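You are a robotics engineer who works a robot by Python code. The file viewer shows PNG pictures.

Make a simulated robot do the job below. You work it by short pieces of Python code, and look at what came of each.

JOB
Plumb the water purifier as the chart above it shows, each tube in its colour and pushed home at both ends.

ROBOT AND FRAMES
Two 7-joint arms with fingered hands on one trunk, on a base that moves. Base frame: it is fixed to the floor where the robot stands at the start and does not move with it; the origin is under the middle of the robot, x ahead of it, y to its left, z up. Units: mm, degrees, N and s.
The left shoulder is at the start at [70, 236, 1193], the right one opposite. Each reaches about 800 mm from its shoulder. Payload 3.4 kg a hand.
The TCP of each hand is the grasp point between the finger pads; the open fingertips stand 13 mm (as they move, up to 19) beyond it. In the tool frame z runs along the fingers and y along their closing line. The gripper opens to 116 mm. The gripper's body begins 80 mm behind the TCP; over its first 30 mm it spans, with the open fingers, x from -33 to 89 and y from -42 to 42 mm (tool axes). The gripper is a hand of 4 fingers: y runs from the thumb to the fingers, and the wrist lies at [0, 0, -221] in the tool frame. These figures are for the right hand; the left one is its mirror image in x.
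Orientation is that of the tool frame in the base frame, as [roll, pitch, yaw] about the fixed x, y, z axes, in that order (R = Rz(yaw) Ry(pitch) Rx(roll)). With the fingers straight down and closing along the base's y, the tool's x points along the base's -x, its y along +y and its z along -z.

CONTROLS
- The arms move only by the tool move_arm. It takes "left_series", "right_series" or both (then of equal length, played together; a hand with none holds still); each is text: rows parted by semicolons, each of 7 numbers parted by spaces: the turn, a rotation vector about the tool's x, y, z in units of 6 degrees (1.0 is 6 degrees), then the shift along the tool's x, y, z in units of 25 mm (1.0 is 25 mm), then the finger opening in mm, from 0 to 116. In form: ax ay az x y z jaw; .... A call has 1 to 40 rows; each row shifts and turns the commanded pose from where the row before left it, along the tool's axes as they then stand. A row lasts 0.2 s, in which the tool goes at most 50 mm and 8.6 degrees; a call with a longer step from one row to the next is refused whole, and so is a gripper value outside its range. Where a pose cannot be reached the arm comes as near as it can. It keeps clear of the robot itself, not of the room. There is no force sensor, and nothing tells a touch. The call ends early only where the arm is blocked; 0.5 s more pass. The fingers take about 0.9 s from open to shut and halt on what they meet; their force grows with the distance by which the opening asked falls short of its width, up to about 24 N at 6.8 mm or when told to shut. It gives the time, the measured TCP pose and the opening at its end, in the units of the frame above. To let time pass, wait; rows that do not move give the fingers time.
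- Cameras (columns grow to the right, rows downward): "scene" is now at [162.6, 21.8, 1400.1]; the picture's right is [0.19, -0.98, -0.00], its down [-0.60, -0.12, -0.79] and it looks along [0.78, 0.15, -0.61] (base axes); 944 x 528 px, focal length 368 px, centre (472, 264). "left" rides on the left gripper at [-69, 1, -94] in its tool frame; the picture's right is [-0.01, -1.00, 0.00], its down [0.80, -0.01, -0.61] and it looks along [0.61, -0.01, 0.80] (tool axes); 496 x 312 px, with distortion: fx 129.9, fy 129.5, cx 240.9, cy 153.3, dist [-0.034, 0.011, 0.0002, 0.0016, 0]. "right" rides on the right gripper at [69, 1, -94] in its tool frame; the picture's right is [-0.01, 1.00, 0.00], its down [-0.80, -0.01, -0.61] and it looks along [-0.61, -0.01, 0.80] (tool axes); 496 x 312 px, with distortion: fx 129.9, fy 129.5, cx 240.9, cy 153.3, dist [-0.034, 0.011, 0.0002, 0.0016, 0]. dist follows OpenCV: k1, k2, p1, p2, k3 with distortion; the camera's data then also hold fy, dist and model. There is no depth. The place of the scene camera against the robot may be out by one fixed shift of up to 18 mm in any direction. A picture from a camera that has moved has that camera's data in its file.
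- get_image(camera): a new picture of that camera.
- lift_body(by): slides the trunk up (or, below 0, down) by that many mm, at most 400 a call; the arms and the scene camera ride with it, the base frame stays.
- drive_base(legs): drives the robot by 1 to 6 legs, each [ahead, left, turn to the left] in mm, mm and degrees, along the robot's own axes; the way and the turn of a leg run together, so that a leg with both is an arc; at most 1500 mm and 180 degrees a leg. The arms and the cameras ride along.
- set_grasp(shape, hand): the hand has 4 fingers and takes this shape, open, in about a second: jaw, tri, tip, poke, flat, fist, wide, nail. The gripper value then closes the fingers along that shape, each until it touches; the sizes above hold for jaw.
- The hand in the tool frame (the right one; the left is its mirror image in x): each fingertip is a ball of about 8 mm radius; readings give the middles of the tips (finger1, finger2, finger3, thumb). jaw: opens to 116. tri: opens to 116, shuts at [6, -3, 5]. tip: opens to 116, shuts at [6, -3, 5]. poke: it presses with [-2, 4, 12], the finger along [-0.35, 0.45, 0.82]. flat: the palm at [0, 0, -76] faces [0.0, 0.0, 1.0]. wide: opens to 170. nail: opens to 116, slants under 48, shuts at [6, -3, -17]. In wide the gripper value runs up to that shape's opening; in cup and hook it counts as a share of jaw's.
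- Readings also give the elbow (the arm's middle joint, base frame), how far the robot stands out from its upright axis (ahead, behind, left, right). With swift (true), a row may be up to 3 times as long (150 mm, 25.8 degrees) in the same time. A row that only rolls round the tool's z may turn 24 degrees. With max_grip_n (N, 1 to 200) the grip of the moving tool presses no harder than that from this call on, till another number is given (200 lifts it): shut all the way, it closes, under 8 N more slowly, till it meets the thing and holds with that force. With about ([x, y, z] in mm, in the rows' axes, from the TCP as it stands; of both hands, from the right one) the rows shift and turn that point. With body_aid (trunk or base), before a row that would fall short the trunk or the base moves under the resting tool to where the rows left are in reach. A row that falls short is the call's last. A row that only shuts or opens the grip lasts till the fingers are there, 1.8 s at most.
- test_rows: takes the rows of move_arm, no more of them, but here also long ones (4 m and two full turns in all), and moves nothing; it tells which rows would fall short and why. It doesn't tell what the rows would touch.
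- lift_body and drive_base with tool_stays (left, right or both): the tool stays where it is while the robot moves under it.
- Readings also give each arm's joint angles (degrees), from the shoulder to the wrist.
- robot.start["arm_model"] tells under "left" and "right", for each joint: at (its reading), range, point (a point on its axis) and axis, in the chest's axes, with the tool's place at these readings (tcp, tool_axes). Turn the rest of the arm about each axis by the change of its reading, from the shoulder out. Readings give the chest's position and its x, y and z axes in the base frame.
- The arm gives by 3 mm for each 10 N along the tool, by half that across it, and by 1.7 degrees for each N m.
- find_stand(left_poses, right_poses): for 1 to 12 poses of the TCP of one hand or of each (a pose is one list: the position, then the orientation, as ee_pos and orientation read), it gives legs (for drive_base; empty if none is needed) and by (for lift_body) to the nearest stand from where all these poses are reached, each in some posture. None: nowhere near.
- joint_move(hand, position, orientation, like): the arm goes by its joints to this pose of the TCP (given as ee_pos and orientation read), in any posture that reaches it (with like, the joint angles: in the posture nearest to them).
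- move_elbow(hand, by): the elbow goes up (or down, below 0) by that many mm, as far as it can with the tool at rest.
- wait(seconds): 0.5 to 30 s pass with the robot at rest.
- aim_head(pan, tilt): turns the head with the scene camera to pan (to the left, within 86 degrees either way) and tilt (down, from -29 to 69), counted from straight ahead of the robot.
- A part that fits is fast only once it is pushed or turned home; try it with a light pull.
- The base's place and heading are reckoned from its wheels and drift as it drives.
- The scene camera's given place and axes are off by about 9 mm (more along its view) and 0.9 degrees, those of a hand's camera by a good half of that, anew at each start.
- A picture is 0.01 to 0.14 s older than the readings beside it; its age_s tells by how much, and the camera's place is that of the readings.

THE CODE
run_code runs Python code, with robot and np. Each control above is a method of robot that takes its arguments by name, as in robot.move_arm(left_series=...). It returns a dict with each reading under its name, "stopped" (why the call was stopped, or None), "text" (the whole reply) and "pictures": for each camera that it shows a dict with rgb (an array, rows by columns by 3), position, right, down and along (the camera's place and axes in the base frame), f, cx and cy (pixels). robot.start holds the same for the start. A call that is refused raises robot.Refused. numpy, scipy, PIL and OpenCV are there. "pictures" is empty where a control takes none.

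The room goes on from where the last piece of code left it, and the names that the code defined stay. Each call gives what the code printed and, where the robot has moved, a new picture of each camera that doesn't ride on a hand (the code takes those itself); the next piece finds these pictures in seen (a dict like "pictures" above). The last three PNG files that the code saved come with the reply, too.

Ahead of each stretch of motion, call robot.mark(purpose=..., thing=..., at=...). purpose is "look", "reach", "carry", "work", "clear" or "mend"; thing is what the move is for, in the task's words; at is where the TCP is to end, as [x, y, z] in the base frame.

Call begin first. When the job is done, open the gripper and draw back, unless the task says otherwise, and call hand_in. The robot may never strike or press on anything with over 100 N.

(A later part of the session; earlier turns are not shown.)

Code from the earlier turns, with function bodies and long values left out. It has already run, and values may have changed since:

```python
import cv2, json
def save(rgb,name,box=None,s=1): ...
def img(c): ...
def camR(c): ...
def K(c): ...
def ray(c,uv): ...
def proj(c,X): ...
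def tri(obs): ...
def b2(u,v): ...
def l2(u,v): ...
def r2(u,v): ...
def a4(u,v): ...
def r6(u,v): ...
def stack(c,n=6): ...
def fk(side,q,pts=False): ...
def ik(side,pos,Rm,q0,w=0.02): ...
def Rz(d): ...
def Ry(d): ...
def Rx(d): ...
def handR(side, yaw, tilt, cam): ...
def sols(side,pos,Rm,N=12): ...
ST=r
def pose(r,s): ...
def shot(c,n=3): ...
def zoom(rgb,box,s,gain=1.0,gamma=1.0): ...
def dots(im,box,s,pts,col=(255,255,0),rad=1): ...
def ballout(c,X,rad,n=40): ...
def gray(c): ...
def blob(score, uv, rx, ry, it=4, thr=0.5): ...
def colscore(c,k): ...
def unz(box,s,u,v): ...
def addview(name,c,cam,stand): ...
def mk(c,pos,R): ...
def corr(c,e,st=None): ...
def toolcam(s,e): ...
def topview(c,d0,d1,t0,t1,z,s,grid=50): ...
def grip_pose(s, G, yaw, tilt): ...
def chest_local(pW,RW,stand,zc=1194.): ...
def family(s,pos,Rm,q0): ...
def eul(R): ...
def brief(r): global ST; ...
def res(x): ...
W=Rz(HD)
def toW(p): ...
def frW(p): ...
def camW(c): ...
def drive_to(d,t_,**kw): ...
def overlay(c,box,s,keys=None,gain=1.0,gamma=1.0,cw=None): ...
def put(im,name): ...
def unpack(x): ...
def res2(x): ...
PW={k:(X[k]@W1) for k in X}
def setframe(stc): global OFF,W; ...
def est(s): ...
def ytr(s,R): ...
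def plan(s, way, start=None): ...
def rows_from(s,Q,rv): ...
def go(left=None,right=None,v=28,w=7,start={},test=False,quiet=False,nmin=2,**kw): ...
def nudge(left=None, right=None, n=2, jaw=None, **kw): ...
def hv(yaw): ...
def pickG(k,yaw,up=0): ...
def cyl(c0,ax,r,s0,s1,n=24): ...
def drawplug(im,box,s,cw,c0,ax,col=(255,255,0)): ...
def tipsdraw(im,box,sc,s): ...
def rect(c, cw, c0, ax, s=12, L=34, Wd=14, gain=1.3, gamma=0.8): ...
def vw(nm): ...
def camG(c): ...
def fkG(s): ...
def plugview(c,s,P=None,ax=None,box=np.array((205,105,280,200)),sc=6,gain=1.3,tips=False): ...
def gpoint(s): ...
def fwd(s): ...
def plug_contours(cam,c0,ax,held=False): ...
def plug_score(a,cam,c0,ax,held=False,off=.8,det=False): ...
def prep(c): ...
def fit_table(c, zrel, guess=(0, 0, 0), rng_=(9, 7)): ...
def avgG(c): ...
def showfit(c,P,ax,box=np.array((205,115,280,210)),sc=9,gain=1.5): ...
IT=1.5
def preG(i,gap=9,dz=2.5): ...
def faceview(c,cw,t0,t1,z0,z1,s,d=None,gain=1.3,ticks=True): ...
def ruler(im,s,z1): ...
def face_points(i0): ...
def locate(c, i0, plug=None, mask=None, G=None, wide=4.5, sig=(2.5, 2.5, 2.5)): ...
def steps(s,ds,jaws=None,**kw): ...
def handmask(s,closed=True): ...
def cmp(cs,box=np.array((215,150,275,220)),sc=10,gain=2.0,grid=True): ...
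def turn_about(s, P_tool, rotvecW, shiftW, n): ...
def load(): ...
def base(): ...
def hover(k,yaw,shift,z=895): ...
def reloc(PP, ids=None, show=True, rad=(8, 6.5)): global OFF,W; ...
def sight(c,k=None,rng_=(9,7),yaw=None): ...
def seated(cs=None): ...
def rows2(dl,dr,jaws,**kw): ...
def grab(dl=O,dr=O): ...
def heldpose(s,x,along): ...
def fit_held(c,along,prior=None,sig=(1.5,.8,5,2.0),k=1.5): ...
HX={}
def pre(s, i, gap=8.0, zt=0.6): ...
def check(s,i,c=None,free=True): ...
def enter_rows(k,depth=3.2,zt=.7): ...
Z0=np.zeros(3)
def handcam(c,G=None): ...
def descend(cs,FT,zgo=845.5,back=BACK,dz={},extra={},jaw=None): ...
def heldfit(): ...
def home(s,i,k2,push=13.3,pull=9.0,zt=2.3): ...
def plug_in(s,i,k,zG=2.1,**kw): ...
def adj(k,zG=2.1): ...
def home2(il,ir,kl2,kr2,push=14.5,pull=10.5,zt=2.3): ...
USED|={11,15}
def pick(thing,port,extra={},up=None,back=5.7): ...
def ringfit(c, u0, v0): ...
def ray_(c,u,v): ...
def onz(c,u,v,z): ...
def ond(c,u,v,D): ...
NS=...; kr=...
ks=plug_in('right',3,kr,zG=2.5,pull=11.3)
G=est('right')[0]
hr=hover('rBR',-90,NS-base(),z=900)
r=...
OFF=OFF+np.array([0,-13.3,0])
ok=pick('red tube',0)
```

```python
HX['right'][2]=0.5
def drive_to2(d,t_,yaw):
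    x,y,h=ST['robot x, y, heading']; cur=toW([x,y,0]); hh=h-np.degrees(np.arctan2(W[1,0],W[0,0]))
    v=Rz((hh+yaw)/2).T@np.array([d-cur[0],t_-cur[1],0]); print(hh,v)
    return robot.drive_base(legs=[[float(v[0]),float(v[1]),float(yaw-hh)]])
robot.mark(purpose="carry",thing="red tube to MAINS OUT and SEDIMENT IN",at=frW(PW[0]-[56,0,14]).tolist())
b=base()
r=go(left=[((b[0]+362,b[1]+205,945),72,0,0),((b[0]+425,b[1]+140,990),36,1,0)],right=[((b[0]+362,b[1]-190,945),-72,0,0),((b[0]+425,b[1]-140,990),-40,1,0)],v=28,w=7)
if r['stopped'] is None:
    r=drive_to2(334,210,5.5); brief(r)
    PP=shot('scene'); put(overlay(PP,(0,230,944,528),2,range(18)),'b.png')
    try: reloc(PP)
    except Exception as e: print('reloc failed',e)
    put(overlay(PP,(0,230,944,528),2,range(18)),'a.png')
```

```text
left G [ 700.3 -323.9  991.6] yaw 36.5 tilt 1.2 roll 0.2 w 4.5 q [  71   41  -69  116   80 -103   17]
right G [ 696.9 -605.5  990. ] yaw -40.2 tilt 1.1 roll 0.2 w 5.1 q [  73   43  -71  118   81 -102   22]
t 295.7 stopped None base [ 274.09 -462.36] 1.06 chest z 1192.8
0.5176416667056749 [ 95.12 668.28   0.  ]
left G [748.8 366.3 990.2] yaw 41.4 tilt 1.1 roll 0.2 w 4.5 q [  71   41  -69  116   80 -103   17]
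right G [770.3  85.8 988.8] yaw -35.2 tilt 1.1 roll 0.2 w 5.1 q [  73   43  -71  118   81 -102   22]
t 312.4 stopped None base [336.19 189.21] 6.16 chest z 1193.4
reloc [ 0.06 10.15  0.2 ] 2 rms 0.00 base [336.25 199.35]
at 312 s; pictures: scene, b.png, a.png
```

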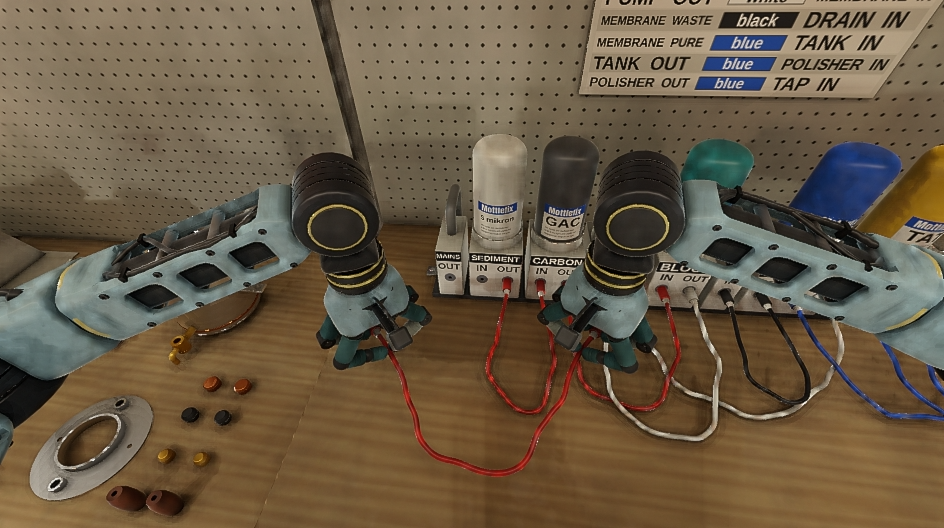

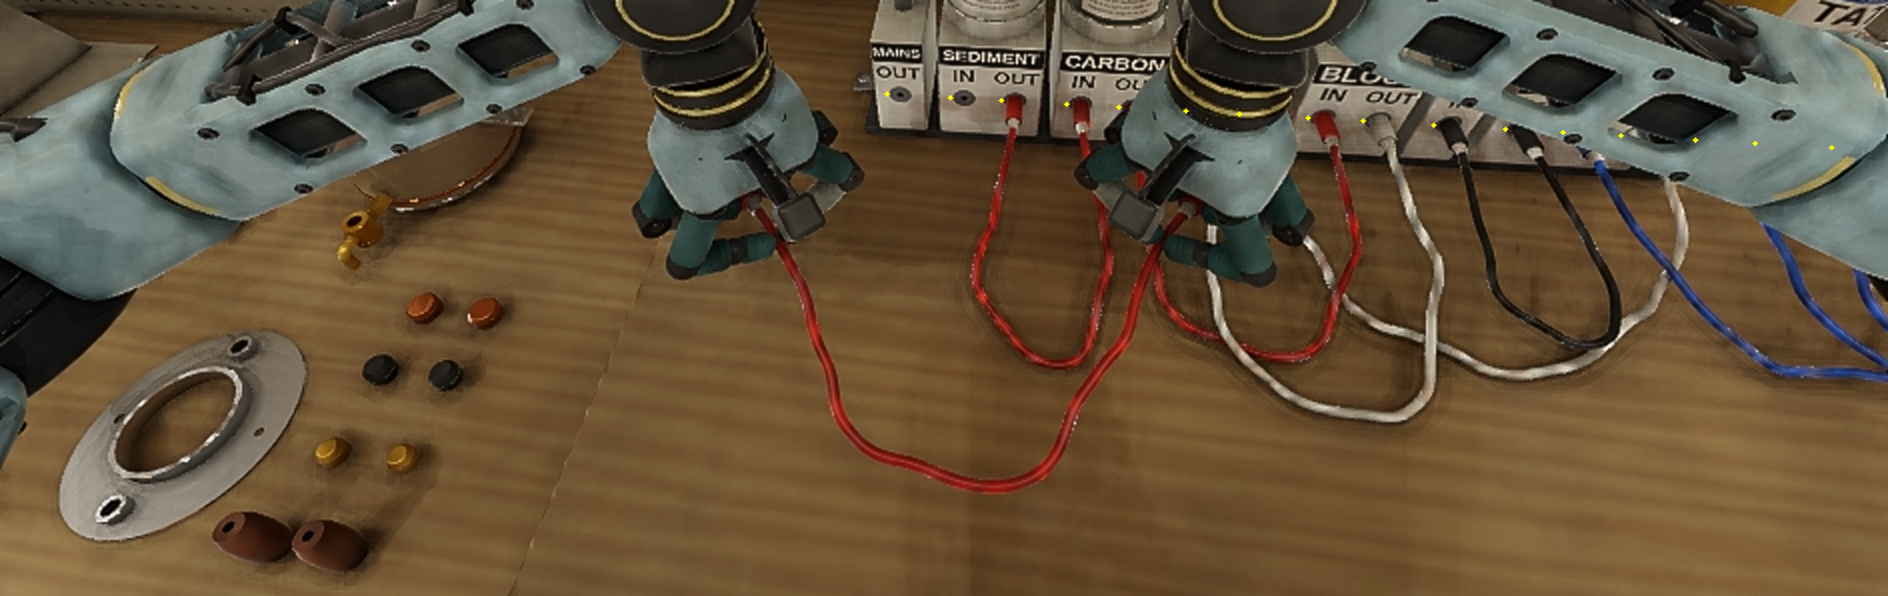

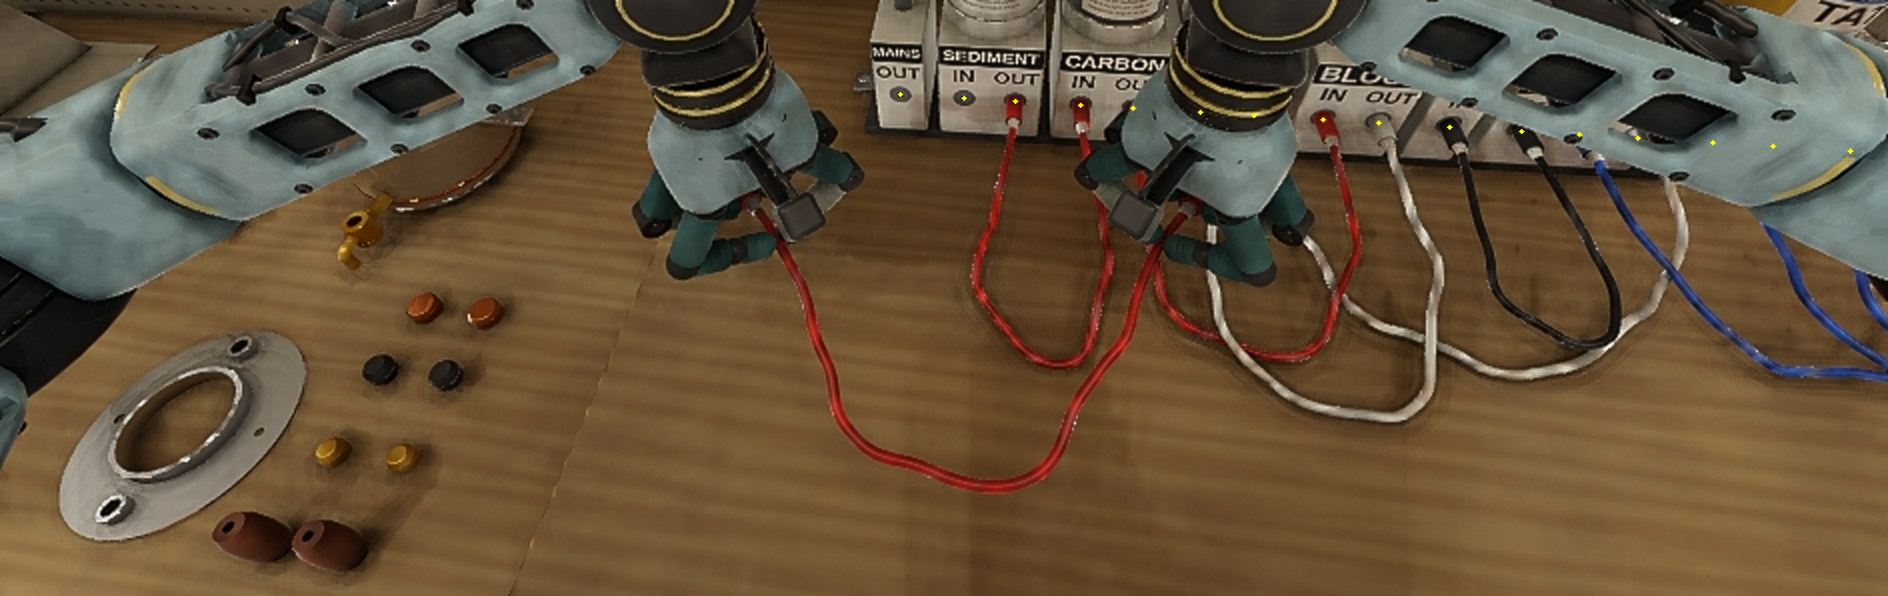

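```python
print([l for l in r['text'].split('\n') if not any(l.startswith(x) for x in ('left','right','chest'))])
t_=go(right=[((866,120,945),-3,IT,0),((871,230,942),0,IT,0),((894,253.6,902),0,IT,0),((923,253.6,902),0,IT,0)],left=[((748,420,990),42,1,0),((720,440,960),60,0,0),((700,450,950),70,0,0),((700,450,950),70,0,0)],test=True)
print(t_['text'])
t_=go(left=[((835,340,972),12,IT,0),((894,310.6,902),0,IT,0),((923,310.6,902),0,IT,0)],right=[((825,110,976),-14,IT,0),((866,120,945),-3,IT,0),((866,120,945),-3,IT,0)],test=True)
print(t_['text'])
```

```text
['t: 312.4', 'trunk travel left (down, up): [-700.0, 240.0]', 'robot x, y, heading: [249.1, 295.6, 24.5]', 'stands out: [476.0, 263.0, 466.0, 472.0]', 'head pan, tilt: [0.0, 45.0]']
every row is in reach
left fingertips at the last pose, as now bent (base frame): [[522.0, 612.0, 951.0], [526.0, 650.0, 952.0], [500.0, 651.0, 952.0], [504.0, 613.0, 951.0]]
right fingertips at the last pose, as now bent (base frame): [[747.0, 533.0, 904.0], [782.0, 548.0, 905.0], [791.0, 523.0, 905.0], [753.0, 515.0, 904.0]]
every row is in reach
left fingertips at the last pose, as now bent (base frame): [[736.0, 568.0, 902.0], [773.0, 577.0, 904.0], [765.0, 602.0, 904.0], [730.0, 585.0, 902.0]]
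right fingertips at the last pose, as now bent (base frame): [[736.0, 390.0, 946.0], [772.0, 403.0, 947.0], [779.0, 378.0, 947.0], [741.0, 372.0, 946.0]]
at 312 s; pictures: scene
```

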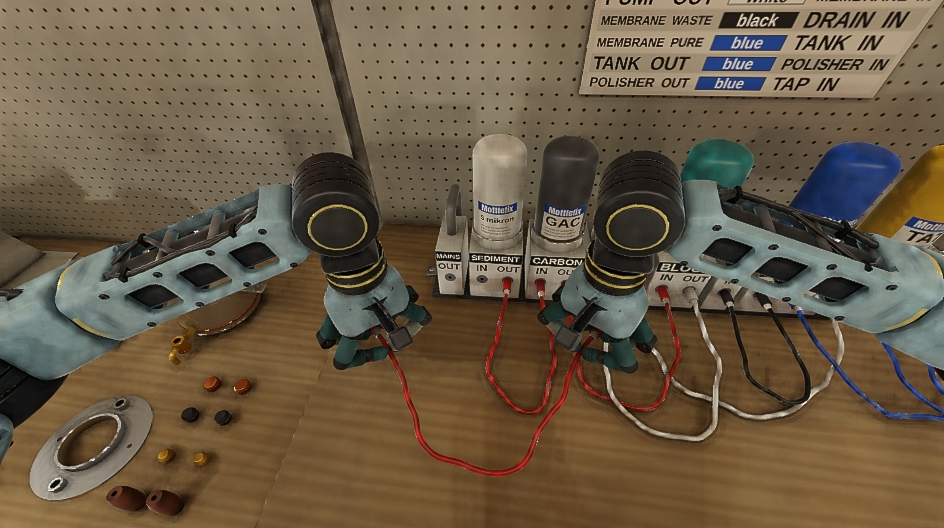

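```python
gl,yl=pre('left',0,zt=1.0)
r=go(left=[((830,325,972),14,IT,0),(gl+[-14,1,26],yl,IT,0),(gl,yl,IT,0)],
     right=[((825,105,976),-14,IT,0),((858,118,954),-5,IT,0),((866,120,945),-3,IT,0)],v=24,w=7)
kl=check('left',0); print(load())
put(np.hstack([kl['im'],zoom(kl['c']['rgb'],(150,120,330,240),6,1.6,.75)]),'a.png')
```

```text
left G [891.1 311.2 902.2] yaw -0.6 tilt 1.6 roll -0.2 w 4.4 q [ 72  16 -78  70  70 -89 -44]
right G [865.3 121.4 945.7] yaw -2.8 tilt 1.5 roll 0.0 w 4.7 q [ 73  34 -76  93  75 -95 -25]
t 315.5 stopped None base [336.22 199.26] 6.16 chest z 1192.5
left held(drop,side,yaw,pitch) [ 1.41  0.05  0.18 -1.6 ] G-port [-40.49  -1.74   4.59] tip-port [-10.93  -2.03   3.22] loc [-1.51 -1.36  1.04] {'b': (21, 0.3), 'r0': (23, -0.1), 't': (27, -0.1)}
pitch -0.0035
at 316 s; pictures: scene, a.png
```

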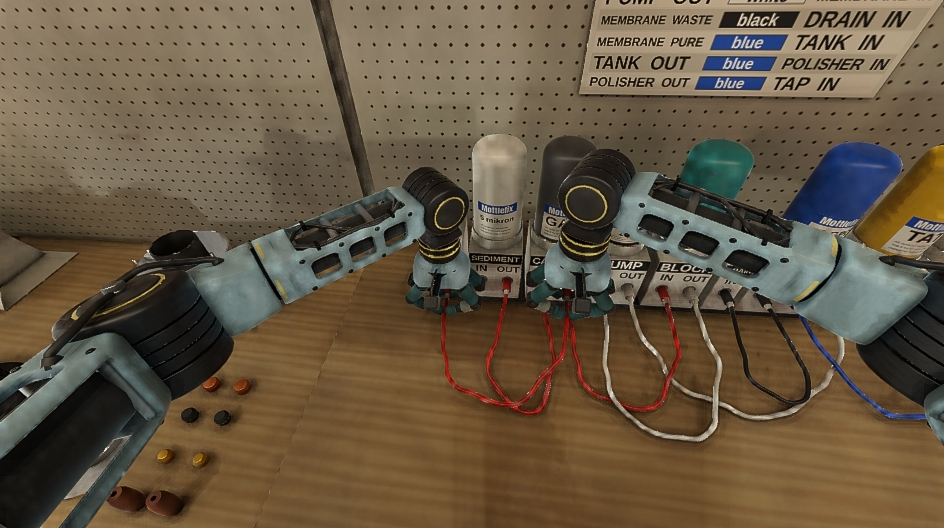

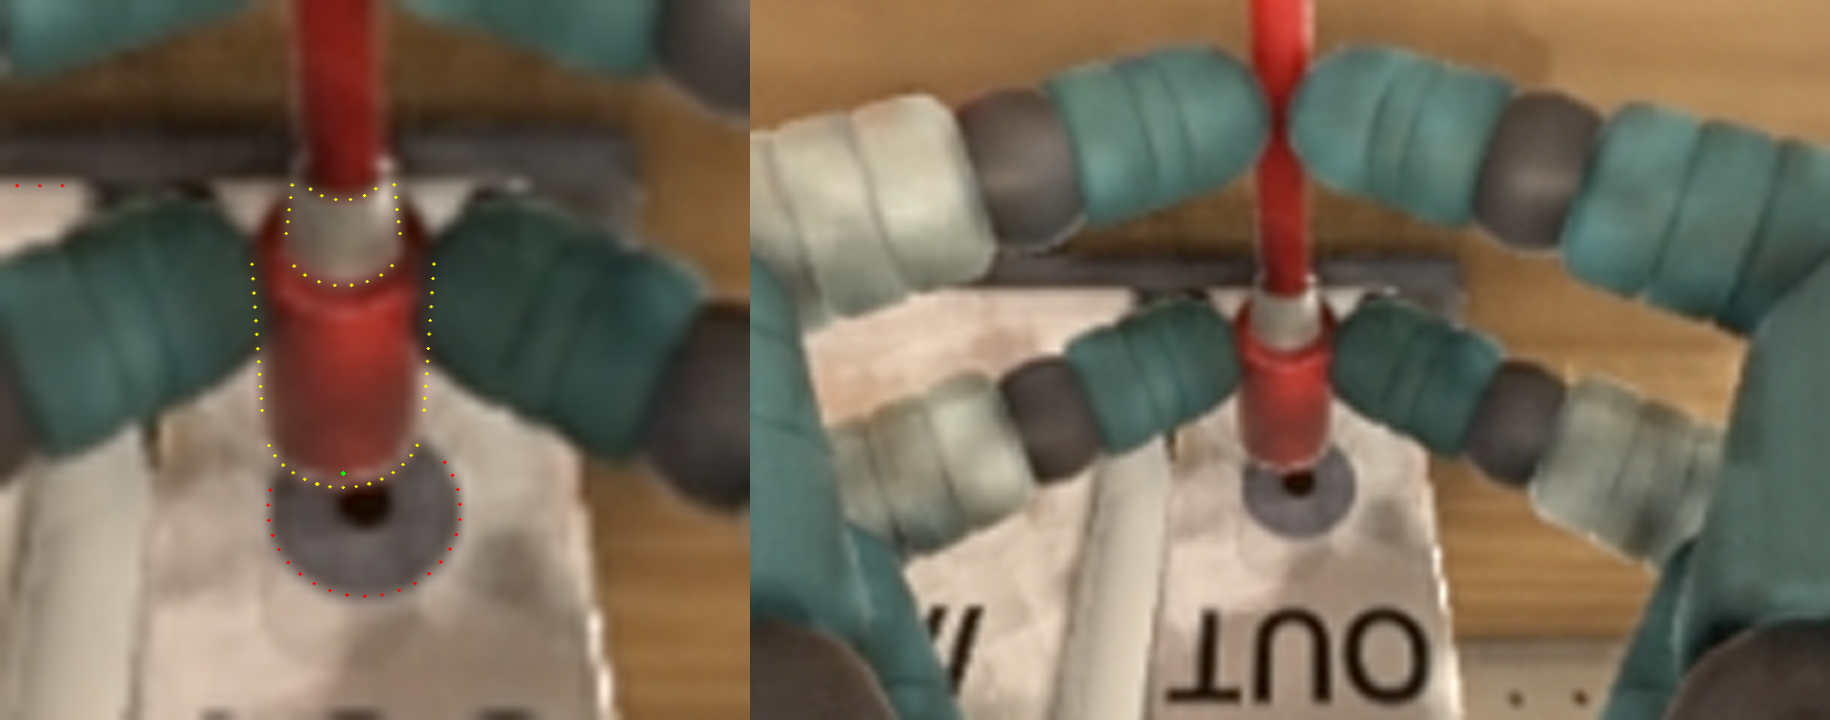

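```python
robot.mark(purpose="work",thing="red tube into MAINS OUT",at=frW(PW[0]-[37,0,14]).tolist())
kl['e']=np.array([-10.0,-2.0,2.5]); kl['lo']['G']=PW[0]+[-39.5,-1.7,3.9]
ks=plug_in('left',0,kl,zG=2.5,pull=10.5)
```

```text
left G [902.9 312.2 900.6] yaw -0.6 tilt 1.7 roll -0.2 w 4.4 q [ 73  14 -78  65  70 -88 -47]
right G [866.  119.9 945.6] yaw -2.8 tilt 1.5 roll 0.0 w 4.7 q [ 73  34 -76  93  75 -95 -25]
t 316.8 stopped None base [336.22 199.26] 6.16 chest z 1192.4
left held(drop,side,yaw,pitch) [ 1.76  0.05  0.62 -1.11] G-port [-28.87   1.16   2.82] tip-port [0.7  1.23 1.39] loc [-1.5  -0.67  1.18] {'b': (21, 0.02), 'r0': (17, -0.19), 't': (21, -0.1)}
pitch -0.0025
left G [915.4 312.3 900.8] yaw -0.5 tilt 1.9 roll -0.1 w 3.9 q [ 73  11 -78  60  70 -88 -49]
right G [865.9 119.2 945. ] yaw -2.8 tilt 1.5 roll 0.0 w 4.7 q [ 73  34 -76  93  75 -95 -25]
t 318.6 stopped None base [336.22 199.26] 6.16 chest z 1192.9
left held(drop,side,yaw,pitch) [ 1.66  0.38  0.71 -1.51] G-port [-15.79   0.06   2.82] tip-port [13.79  0.2   1.35] loc [-0.59 -0.61  0.85] {'b': (19, -0.0), 'r0': (1, 0.23), 'r1': (9, 0.02), 't': (20, 0.01)}
pitch -0.0011
hand past flush by 4.2
left G [911.3 311.9 902.3] yaw -0.5 tilt 1.7 roll -0.1 w 3.4 q [ 73  12 -78  63  70 -88 -47]
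right G [867.3 120.2 943.6] yaw -2.9 tilt 1.5 roll 0.1 w 4.6 q [ 73  34 -76  94  75 -95 -24]
t 320.5 stopped None base [336.54 199.26] 6.16 chest z 1193.4
left held(drop,side,yaw,pitch) [ 0.56  0.48  1.21 -0.82] G-port [-19.25   0.15   3.21] tip-port [10.29  0.8   3.1 ] loc [-0.37 -0.25  0.48] {'b': (19, -0.0), 'r1': (1, 0.03), 't': (20, 0.0)}
pitch -0.0053
at 321 s; pictures: scene, a.png
```

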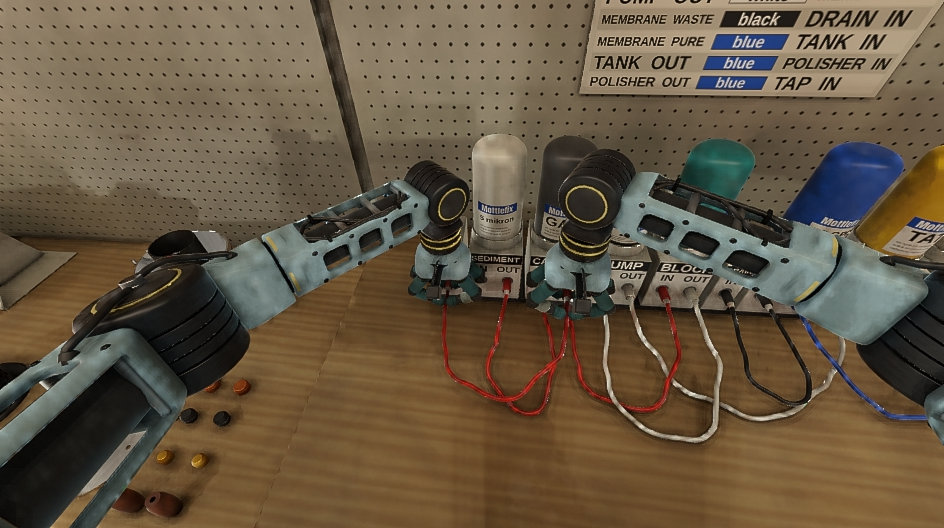

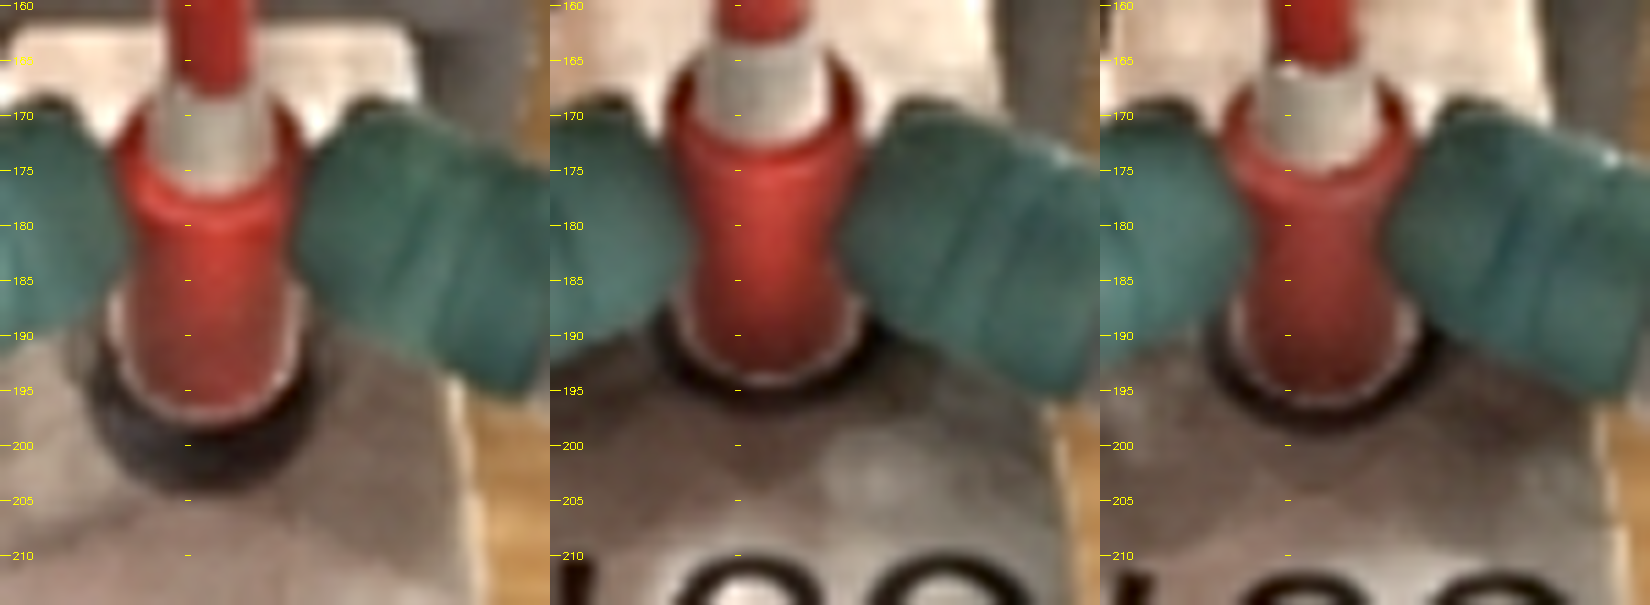

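```python
print([ringfit(k['c'],u,v).mean().round(2) for k,u,v in ((ks[1],239.5,188),(ks[2],239.5,190))])
USED.add(0)
robot.mark(purpose="clear",thing="red tube",at=frW([890,314,930]).tolist())
r=steps('left',[(2.5,0,.5)],[20])
GL,GR=est('left')[0],est('right')[0]
robot.mark(purpose="carry",thing="red tube into SEDIMENT IN",at=frW(PW[1]-[56,0,14]).tolist())
gr,yr=pre('right',1,zt=1.5); print(gr)
r=go(left=[(GL+[-2,0,28],0,IT,22),((862,364,960),8,0,24),((780,450,985),24,0,30),((715,480,1000),36,0,36),((700,485,1005),40,0,40)],
     right=[(GR,-3,IT,0),(GR+[0,22,0],-2,IT,0),((871,230,942),0,IT,0),((884,251,917),yr,IT,0),(gr,yr,IT,0)],v=34,w=7.5)
kr=check('right',1); print(load())
put(np.hstack([kr['im'],zoom(kr['c']['rgb'],(150,120,330,240),6,1.6,.75)]),'a.png')
```

```text
[np.float64(2.7), np.float64(2.56)]
left G [910.4 310.6 902.5] yaw -0.6 tilt 1.6 roll -0.2 w 19.5 q [ 73  12 -78  62  70 -88 -48]
right G [865.5 120.6 945.5] yaw -2.9 tilt 1.4 roll 0.1 w 4.6 q [ 73  34 -76  93  75 -95 -25]
t 321.3 stopped None base [336.03 199.32] 6.16 chest z 1192.6
[893.79 253.58 902.55]
left G [ 700.2  489.4 1001.8] yaw 39.9 tilt 0.1 roll 0.1 w 39.4 q [  69   68  -64  129   88 -100    3]
right G [890.7 250.8 902.8] yaw -0.7 tilt 1.6 roll 0.0 w 4.6 q [ 74   6 -80  62  71 -88 -29]
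t 325.4 stopped None base [336.22 199.26] 6.16 chest z 1192.0
right held(drop,side,yaw,pitch) [ 2.1   0.05  0.21 -2.57] G-port [-39.31  -3.85   4.36] tip-port [-10.91  -4.11   1.82] loc [-0.46 -0.87 -0.09] {'b': (15, 0.1), 'r1': (25, -0.01), 't': (34, -0.05)}
pitch -0.0028
at 325 s; pictures: scene, a.png
```

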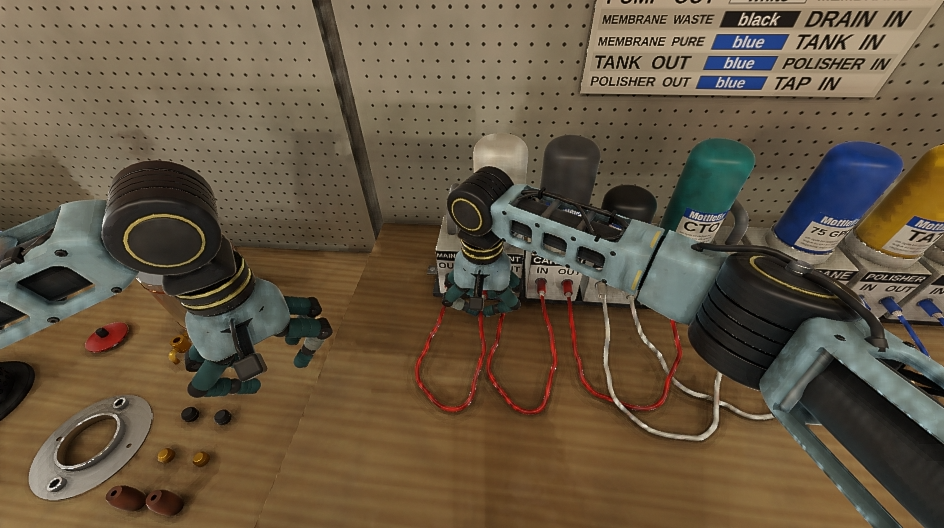

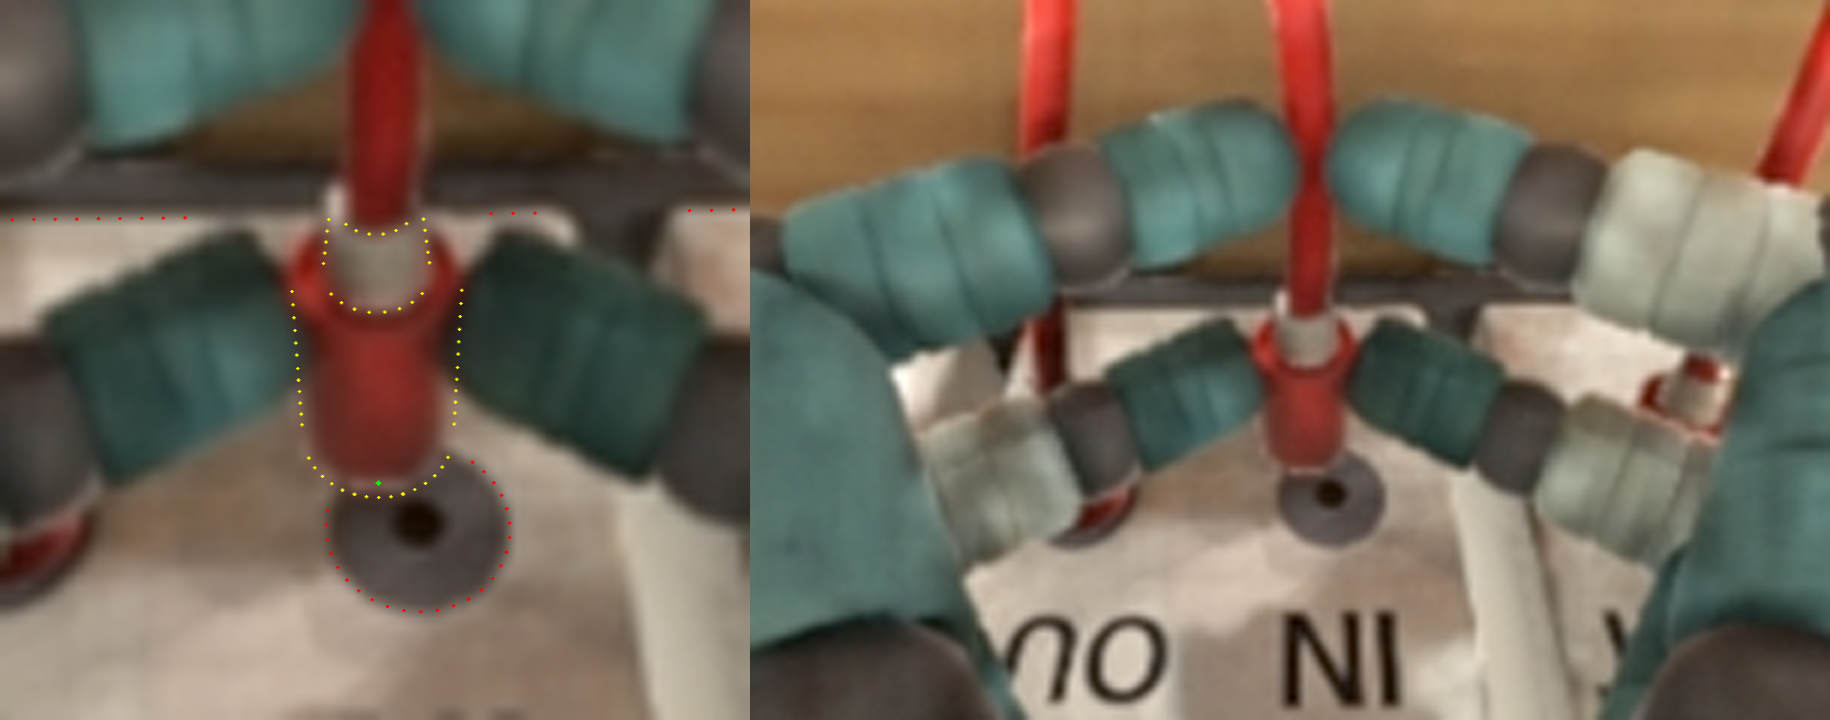

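```python
robot.mark(purpose="work",thing="red tube into SEDIMENT IN",at=frW(PW[1]-[37,0,14]).tolist())
kr['e'][1]=-3.9
ks=plug_in('right',1,kr,zG=2.7,pull=11.3)
```

```text
left G [ 699.6  489.2 1002.1] yaw 39.9 tilt 0.1 roll 0.1 w 39.4 q [  69   68  -64  129   88 -100    3]
right G [906.6 257.  901.2] yaw -0.7 tilt 1.7 roll 0.0 w 4.7 q [ 75   2 -80  54  71 -87 -33]
t 326.8 stopped None base [336.22 199.26] 6.16 chest z 1192.1
right held(drop,side,yaw,pitch) [ 1.85 -0.03 -0.9  -0.9 ] G-port [-26.59   1.64   2.66] tip-port [1.8  0.74 1.22] loc [-1.66 -1.46 -0.06] {'b': (5, 0.4), 'r1': (14, -0.1), 't': (36, -0.04)}
pitch -0.0016
left G [ 699.2  487.5 1004.9] yaw 39.9 tilt 0.2 roll 0.2 w 39.4 q [  69   68  -64  128   88 -100    2]
right G [916.4 258.  901.7] yaw -0.5 tilt 1.8 roll -0.0 w 4.1 q [ 75  -1 -80  48  71 -86 -36]
t 328.4 stopped None base [336.22 199.26] 6.16 chest z 1191.7
right held(drop,side,yaw,pitch) [ 3.68 -0.42 -0.57 -1.84] G-port [-15.68   3.17   2.12] tip-port [12.77  2.08 -1.58] loc [-0.54 -0.36 -0.63] {'b': (5, -0.01), 'r1': (2, 0.0), 't': (40, -0.0)}
pitch 0.0006
hand past flush by 3.2
left G [ 701.5  489.1 1002.3] yaw 39.8 tilt 0.1 roll 0.1 w 39.4 q [  69   68  -64  129   88 -100    3]
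right G [912.1 256.9 902. ] yaw -0.6 tilt 1.6 roll -0.1 w 4.1 q [ 75   1 -80  53  70 -87 -33]
t 329.4 stopped None base [336.57 199.35] 6.16 chest z 1192.4
right held(drop,side,yaw,pitch) [ 2.53 -0.25 -0.24 -1.38] G-port [-18.73   2.2    2.66] tip-port [9.67 1.48 0.24] loc [-0.1  -1.39 -0.23] {'b': (3, -0.02), 'r1': (4, -0.03), 't': (39, 0.0)}
pitch -0.0037
at 329 s; pictures: scene, a.png
```

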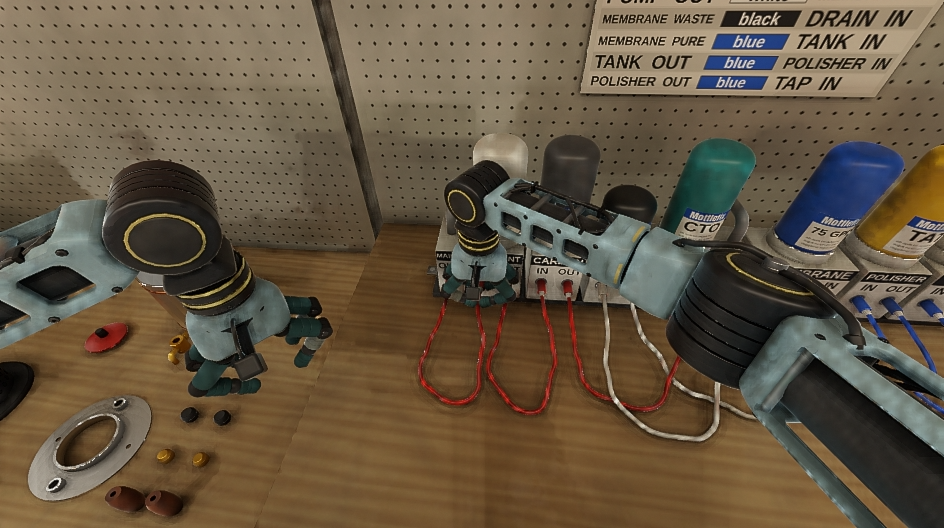

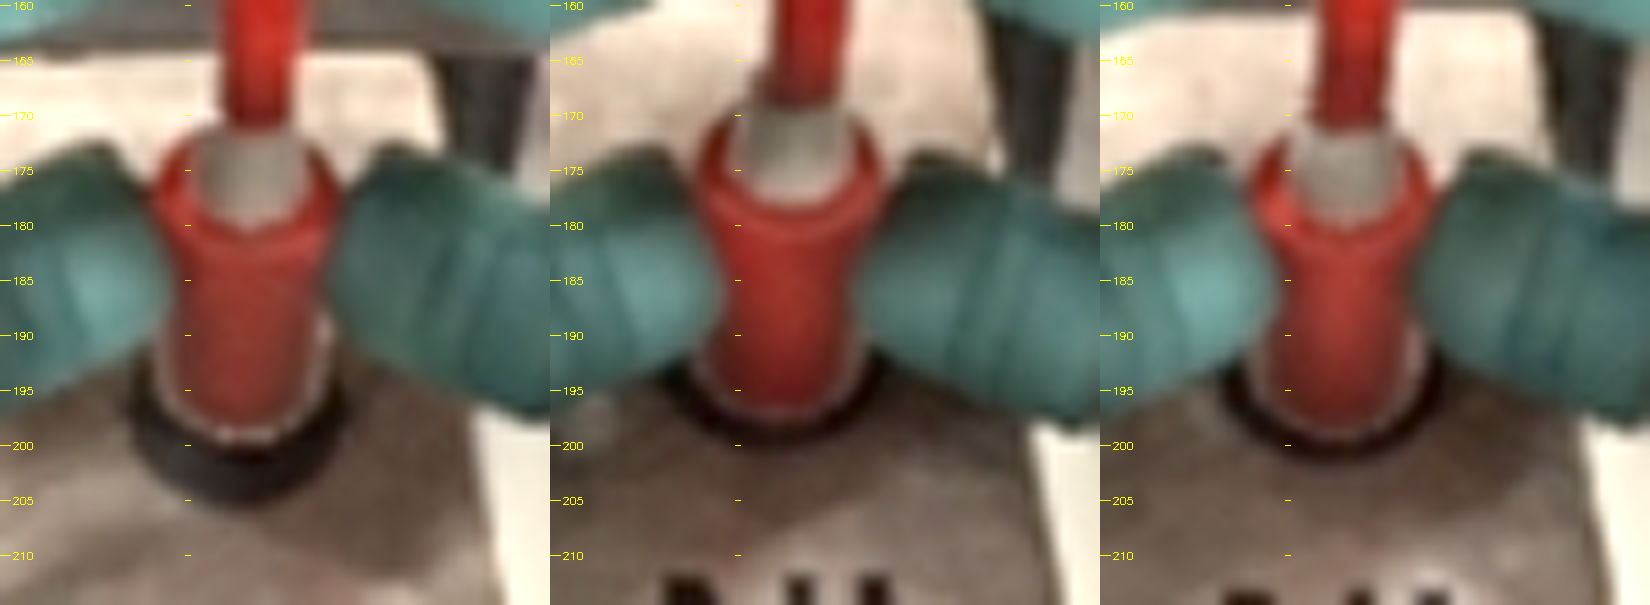

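```python
print([ringfit(k['c'],u,v).mean().round(2) for k,u,v in ((ks[1],240.5,191.5),(ks[2],241,193))])
USED.add(1)
END=np.array([690,-10,935.])
robot.mark(purpose="clear",thing="red tube",at=frW(END).tolist())
r=steps('right',[(2,-1.5,.5)],[17.5])
G=est('right')[0]
r=go(right=[(G+[-2,0,30],0,IT,22),((862,G[1]-16,960),-8,0,26),((760,90,960),-36,0,36),(END,-55,0,45)],v=34,w=7.5)
PP=shot('scene',6); put(zoom(PP['rgb'],(400,220,944,460),3.4,1.3,.85),'a.png')
LL=shot('left'); RR_=shot('right'); put(np.hstack([zoom(c['rgb'],(0,0,496,312),1.9,1.2,.85) for c in (LL,RR_)]),'b.png')
```

```text
[np.float64(2.79), np.float64(2.51)]
left G [ 699.6  488.2 1002.8] yaw 39.9 tilt 0.1 roll 0.1 w 39.4 q [  69   68  -64  129   88 -100    3]
right G [910.9 255.9 902.8] yaw -0.6 tilt 1.5 roll -0.1 w 17.5 q [ 75   1 -80  53  70 -88 -34]
t 330.2 stopped None base [336.13 199.29] 6.16 chest z 1191.6
left G [ 701.4  487.8 1003.1] yaw 39.9 tilt 0.0 roll 0.2 w 39.4 q [  69   68  -64  128   88 -100    2]
right G [691.2 -10.5 934.5] yaw -54.9 tilt 0.1 roll -0.3 w 44.2 q [ 58  73 -69 139  77 -90  35]
t 333.7 stopped None base [336.25 199.35] 6.16 chest z 1190.7
at 334 s; pictures: scene, a.png, b.png
```

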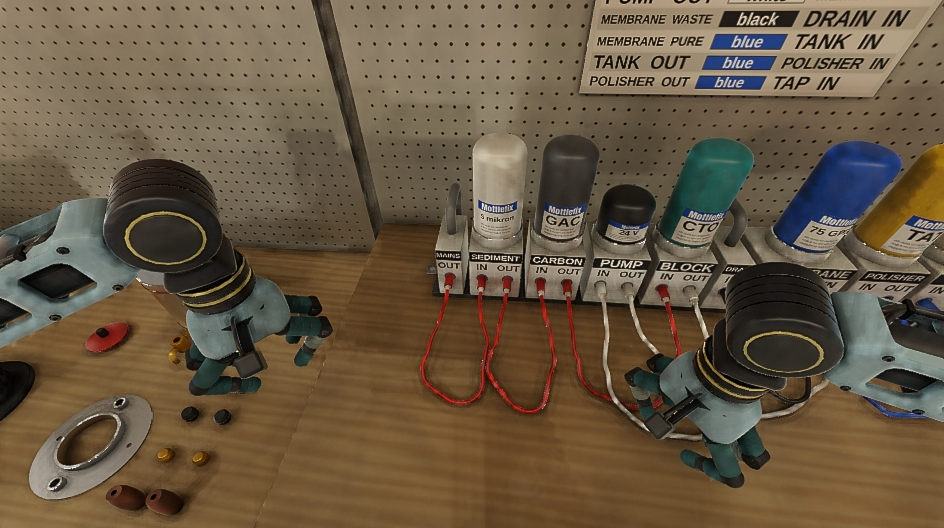

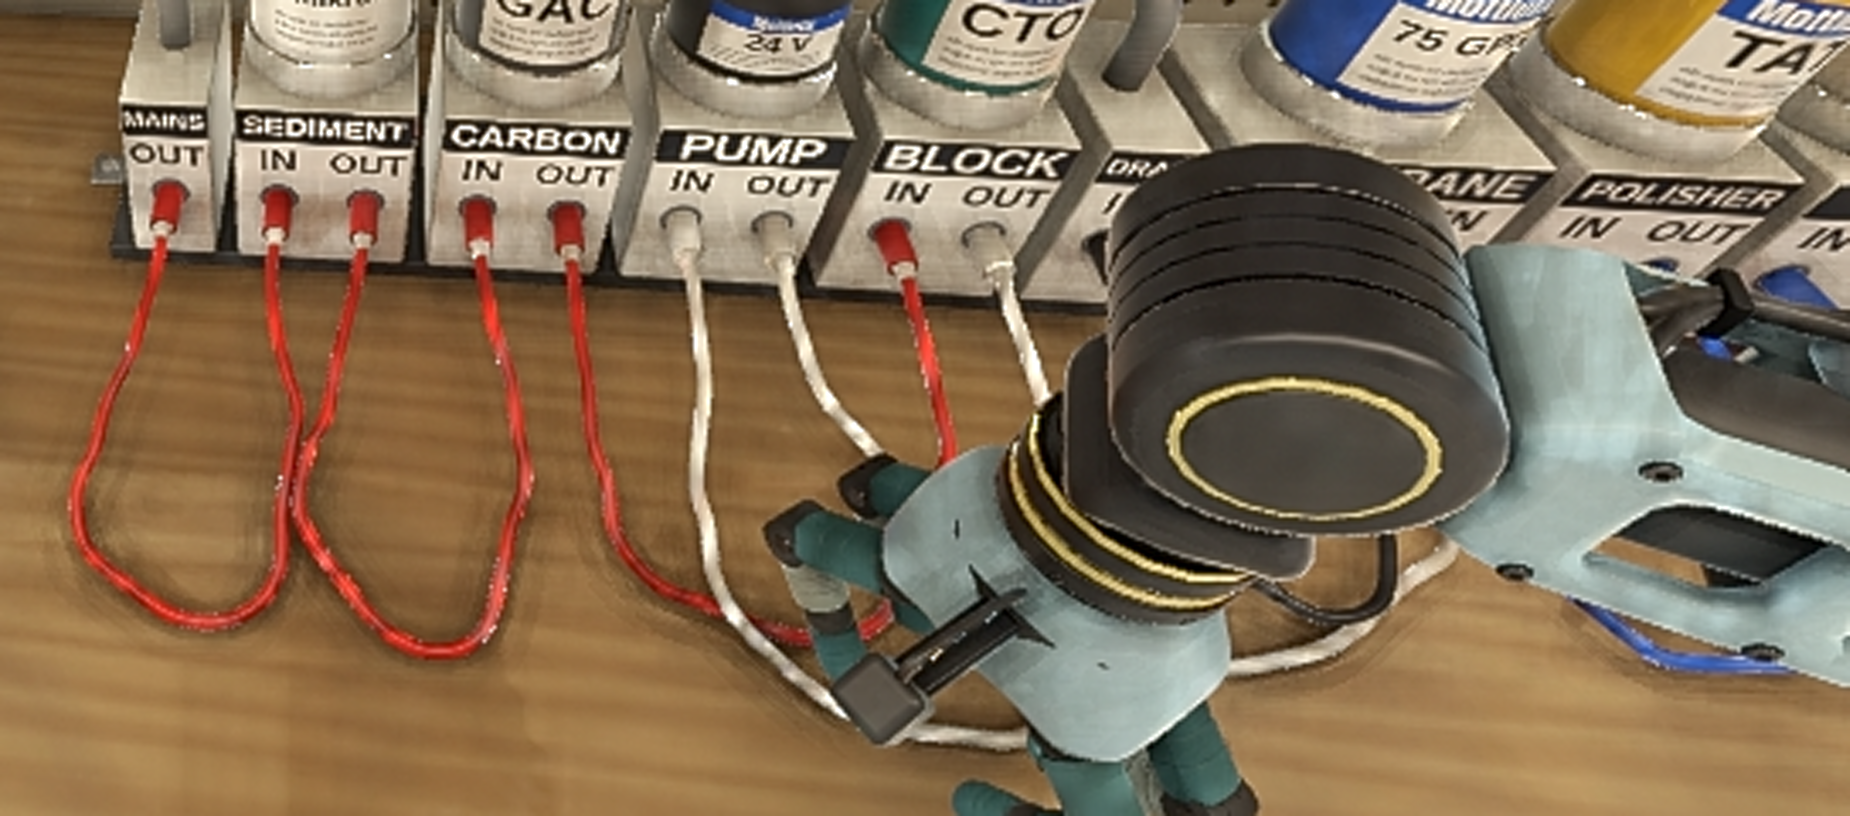

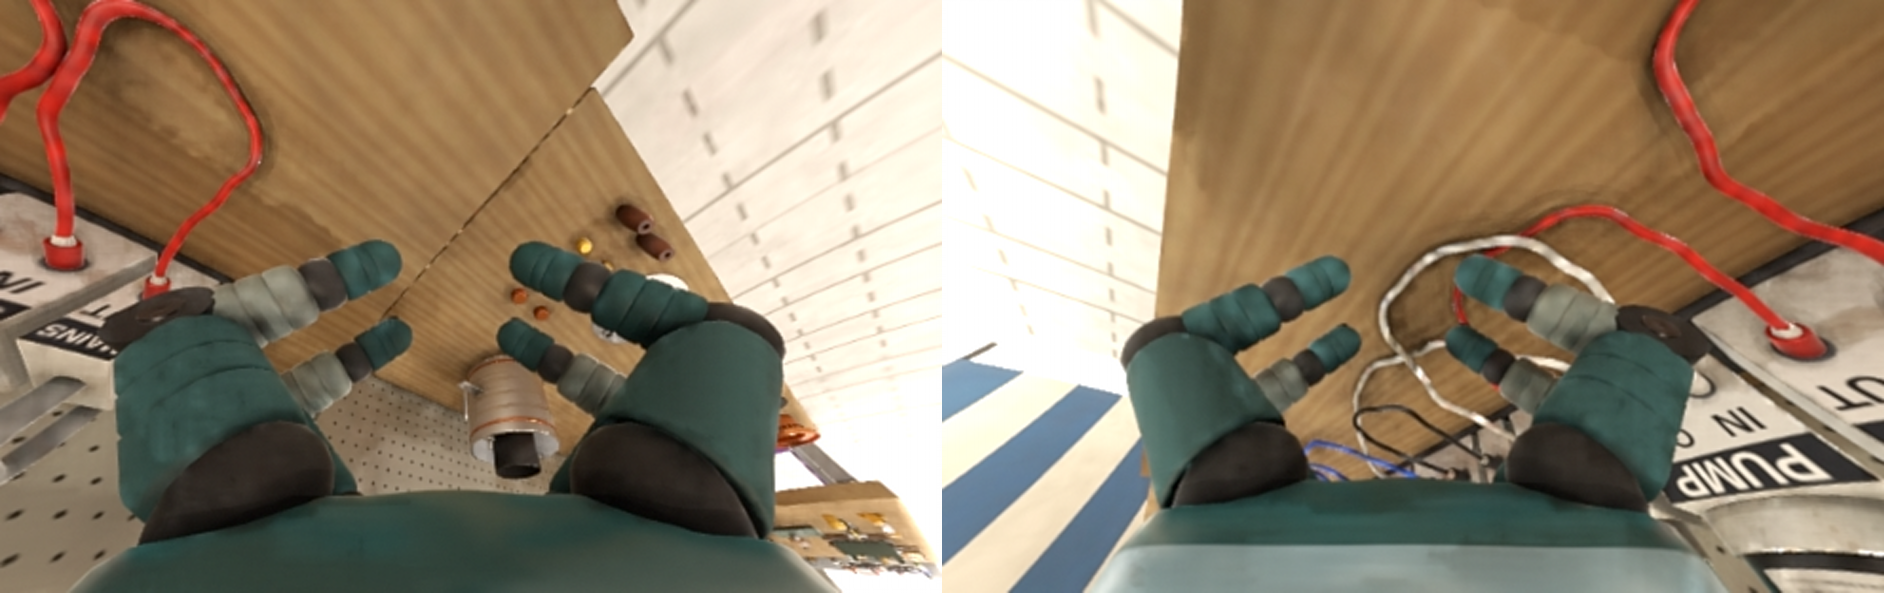

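```python
robot.mark(purpose="clear",thing="water purifier",at=frW(np.array([500,-80,935.])).tolist())
r=drive_to2(140,120,0); brief(r)
PP=shot('scene',8); put(zoom(PP['rgb'],(370,160,850,330),3.9,1.3,.85),'a.png')
ims=[cv2.resize(globals()[k]['rgb'],(629,352)) for k in ('P0','P1','P2','P4','P5','P10')]
put(np.vstack([np.hstack(ims[:3]),np.hstack(ims[3:])]),'b.png')
```

```text
5.813561922591347 [-200.03  -69.3     0.  ]
left G [ 540.7  374.4 1001. ] yaw 33.9 tilt -0.3 roll 0.0 w 39.4 q [  69   68  -64  128   88 -100    2]
right G [ 479.1 -121.4  932.1] yaw -60.9 tilt 0.1 roll -0.3 w 44.2 q [ 58  72 -69 139  76 -90  35]
t 335.4 stopped None base [146.03 124.45] -0.04 chest z 1191.1
at 335 s; pictures: scene, a.png, b.png
```

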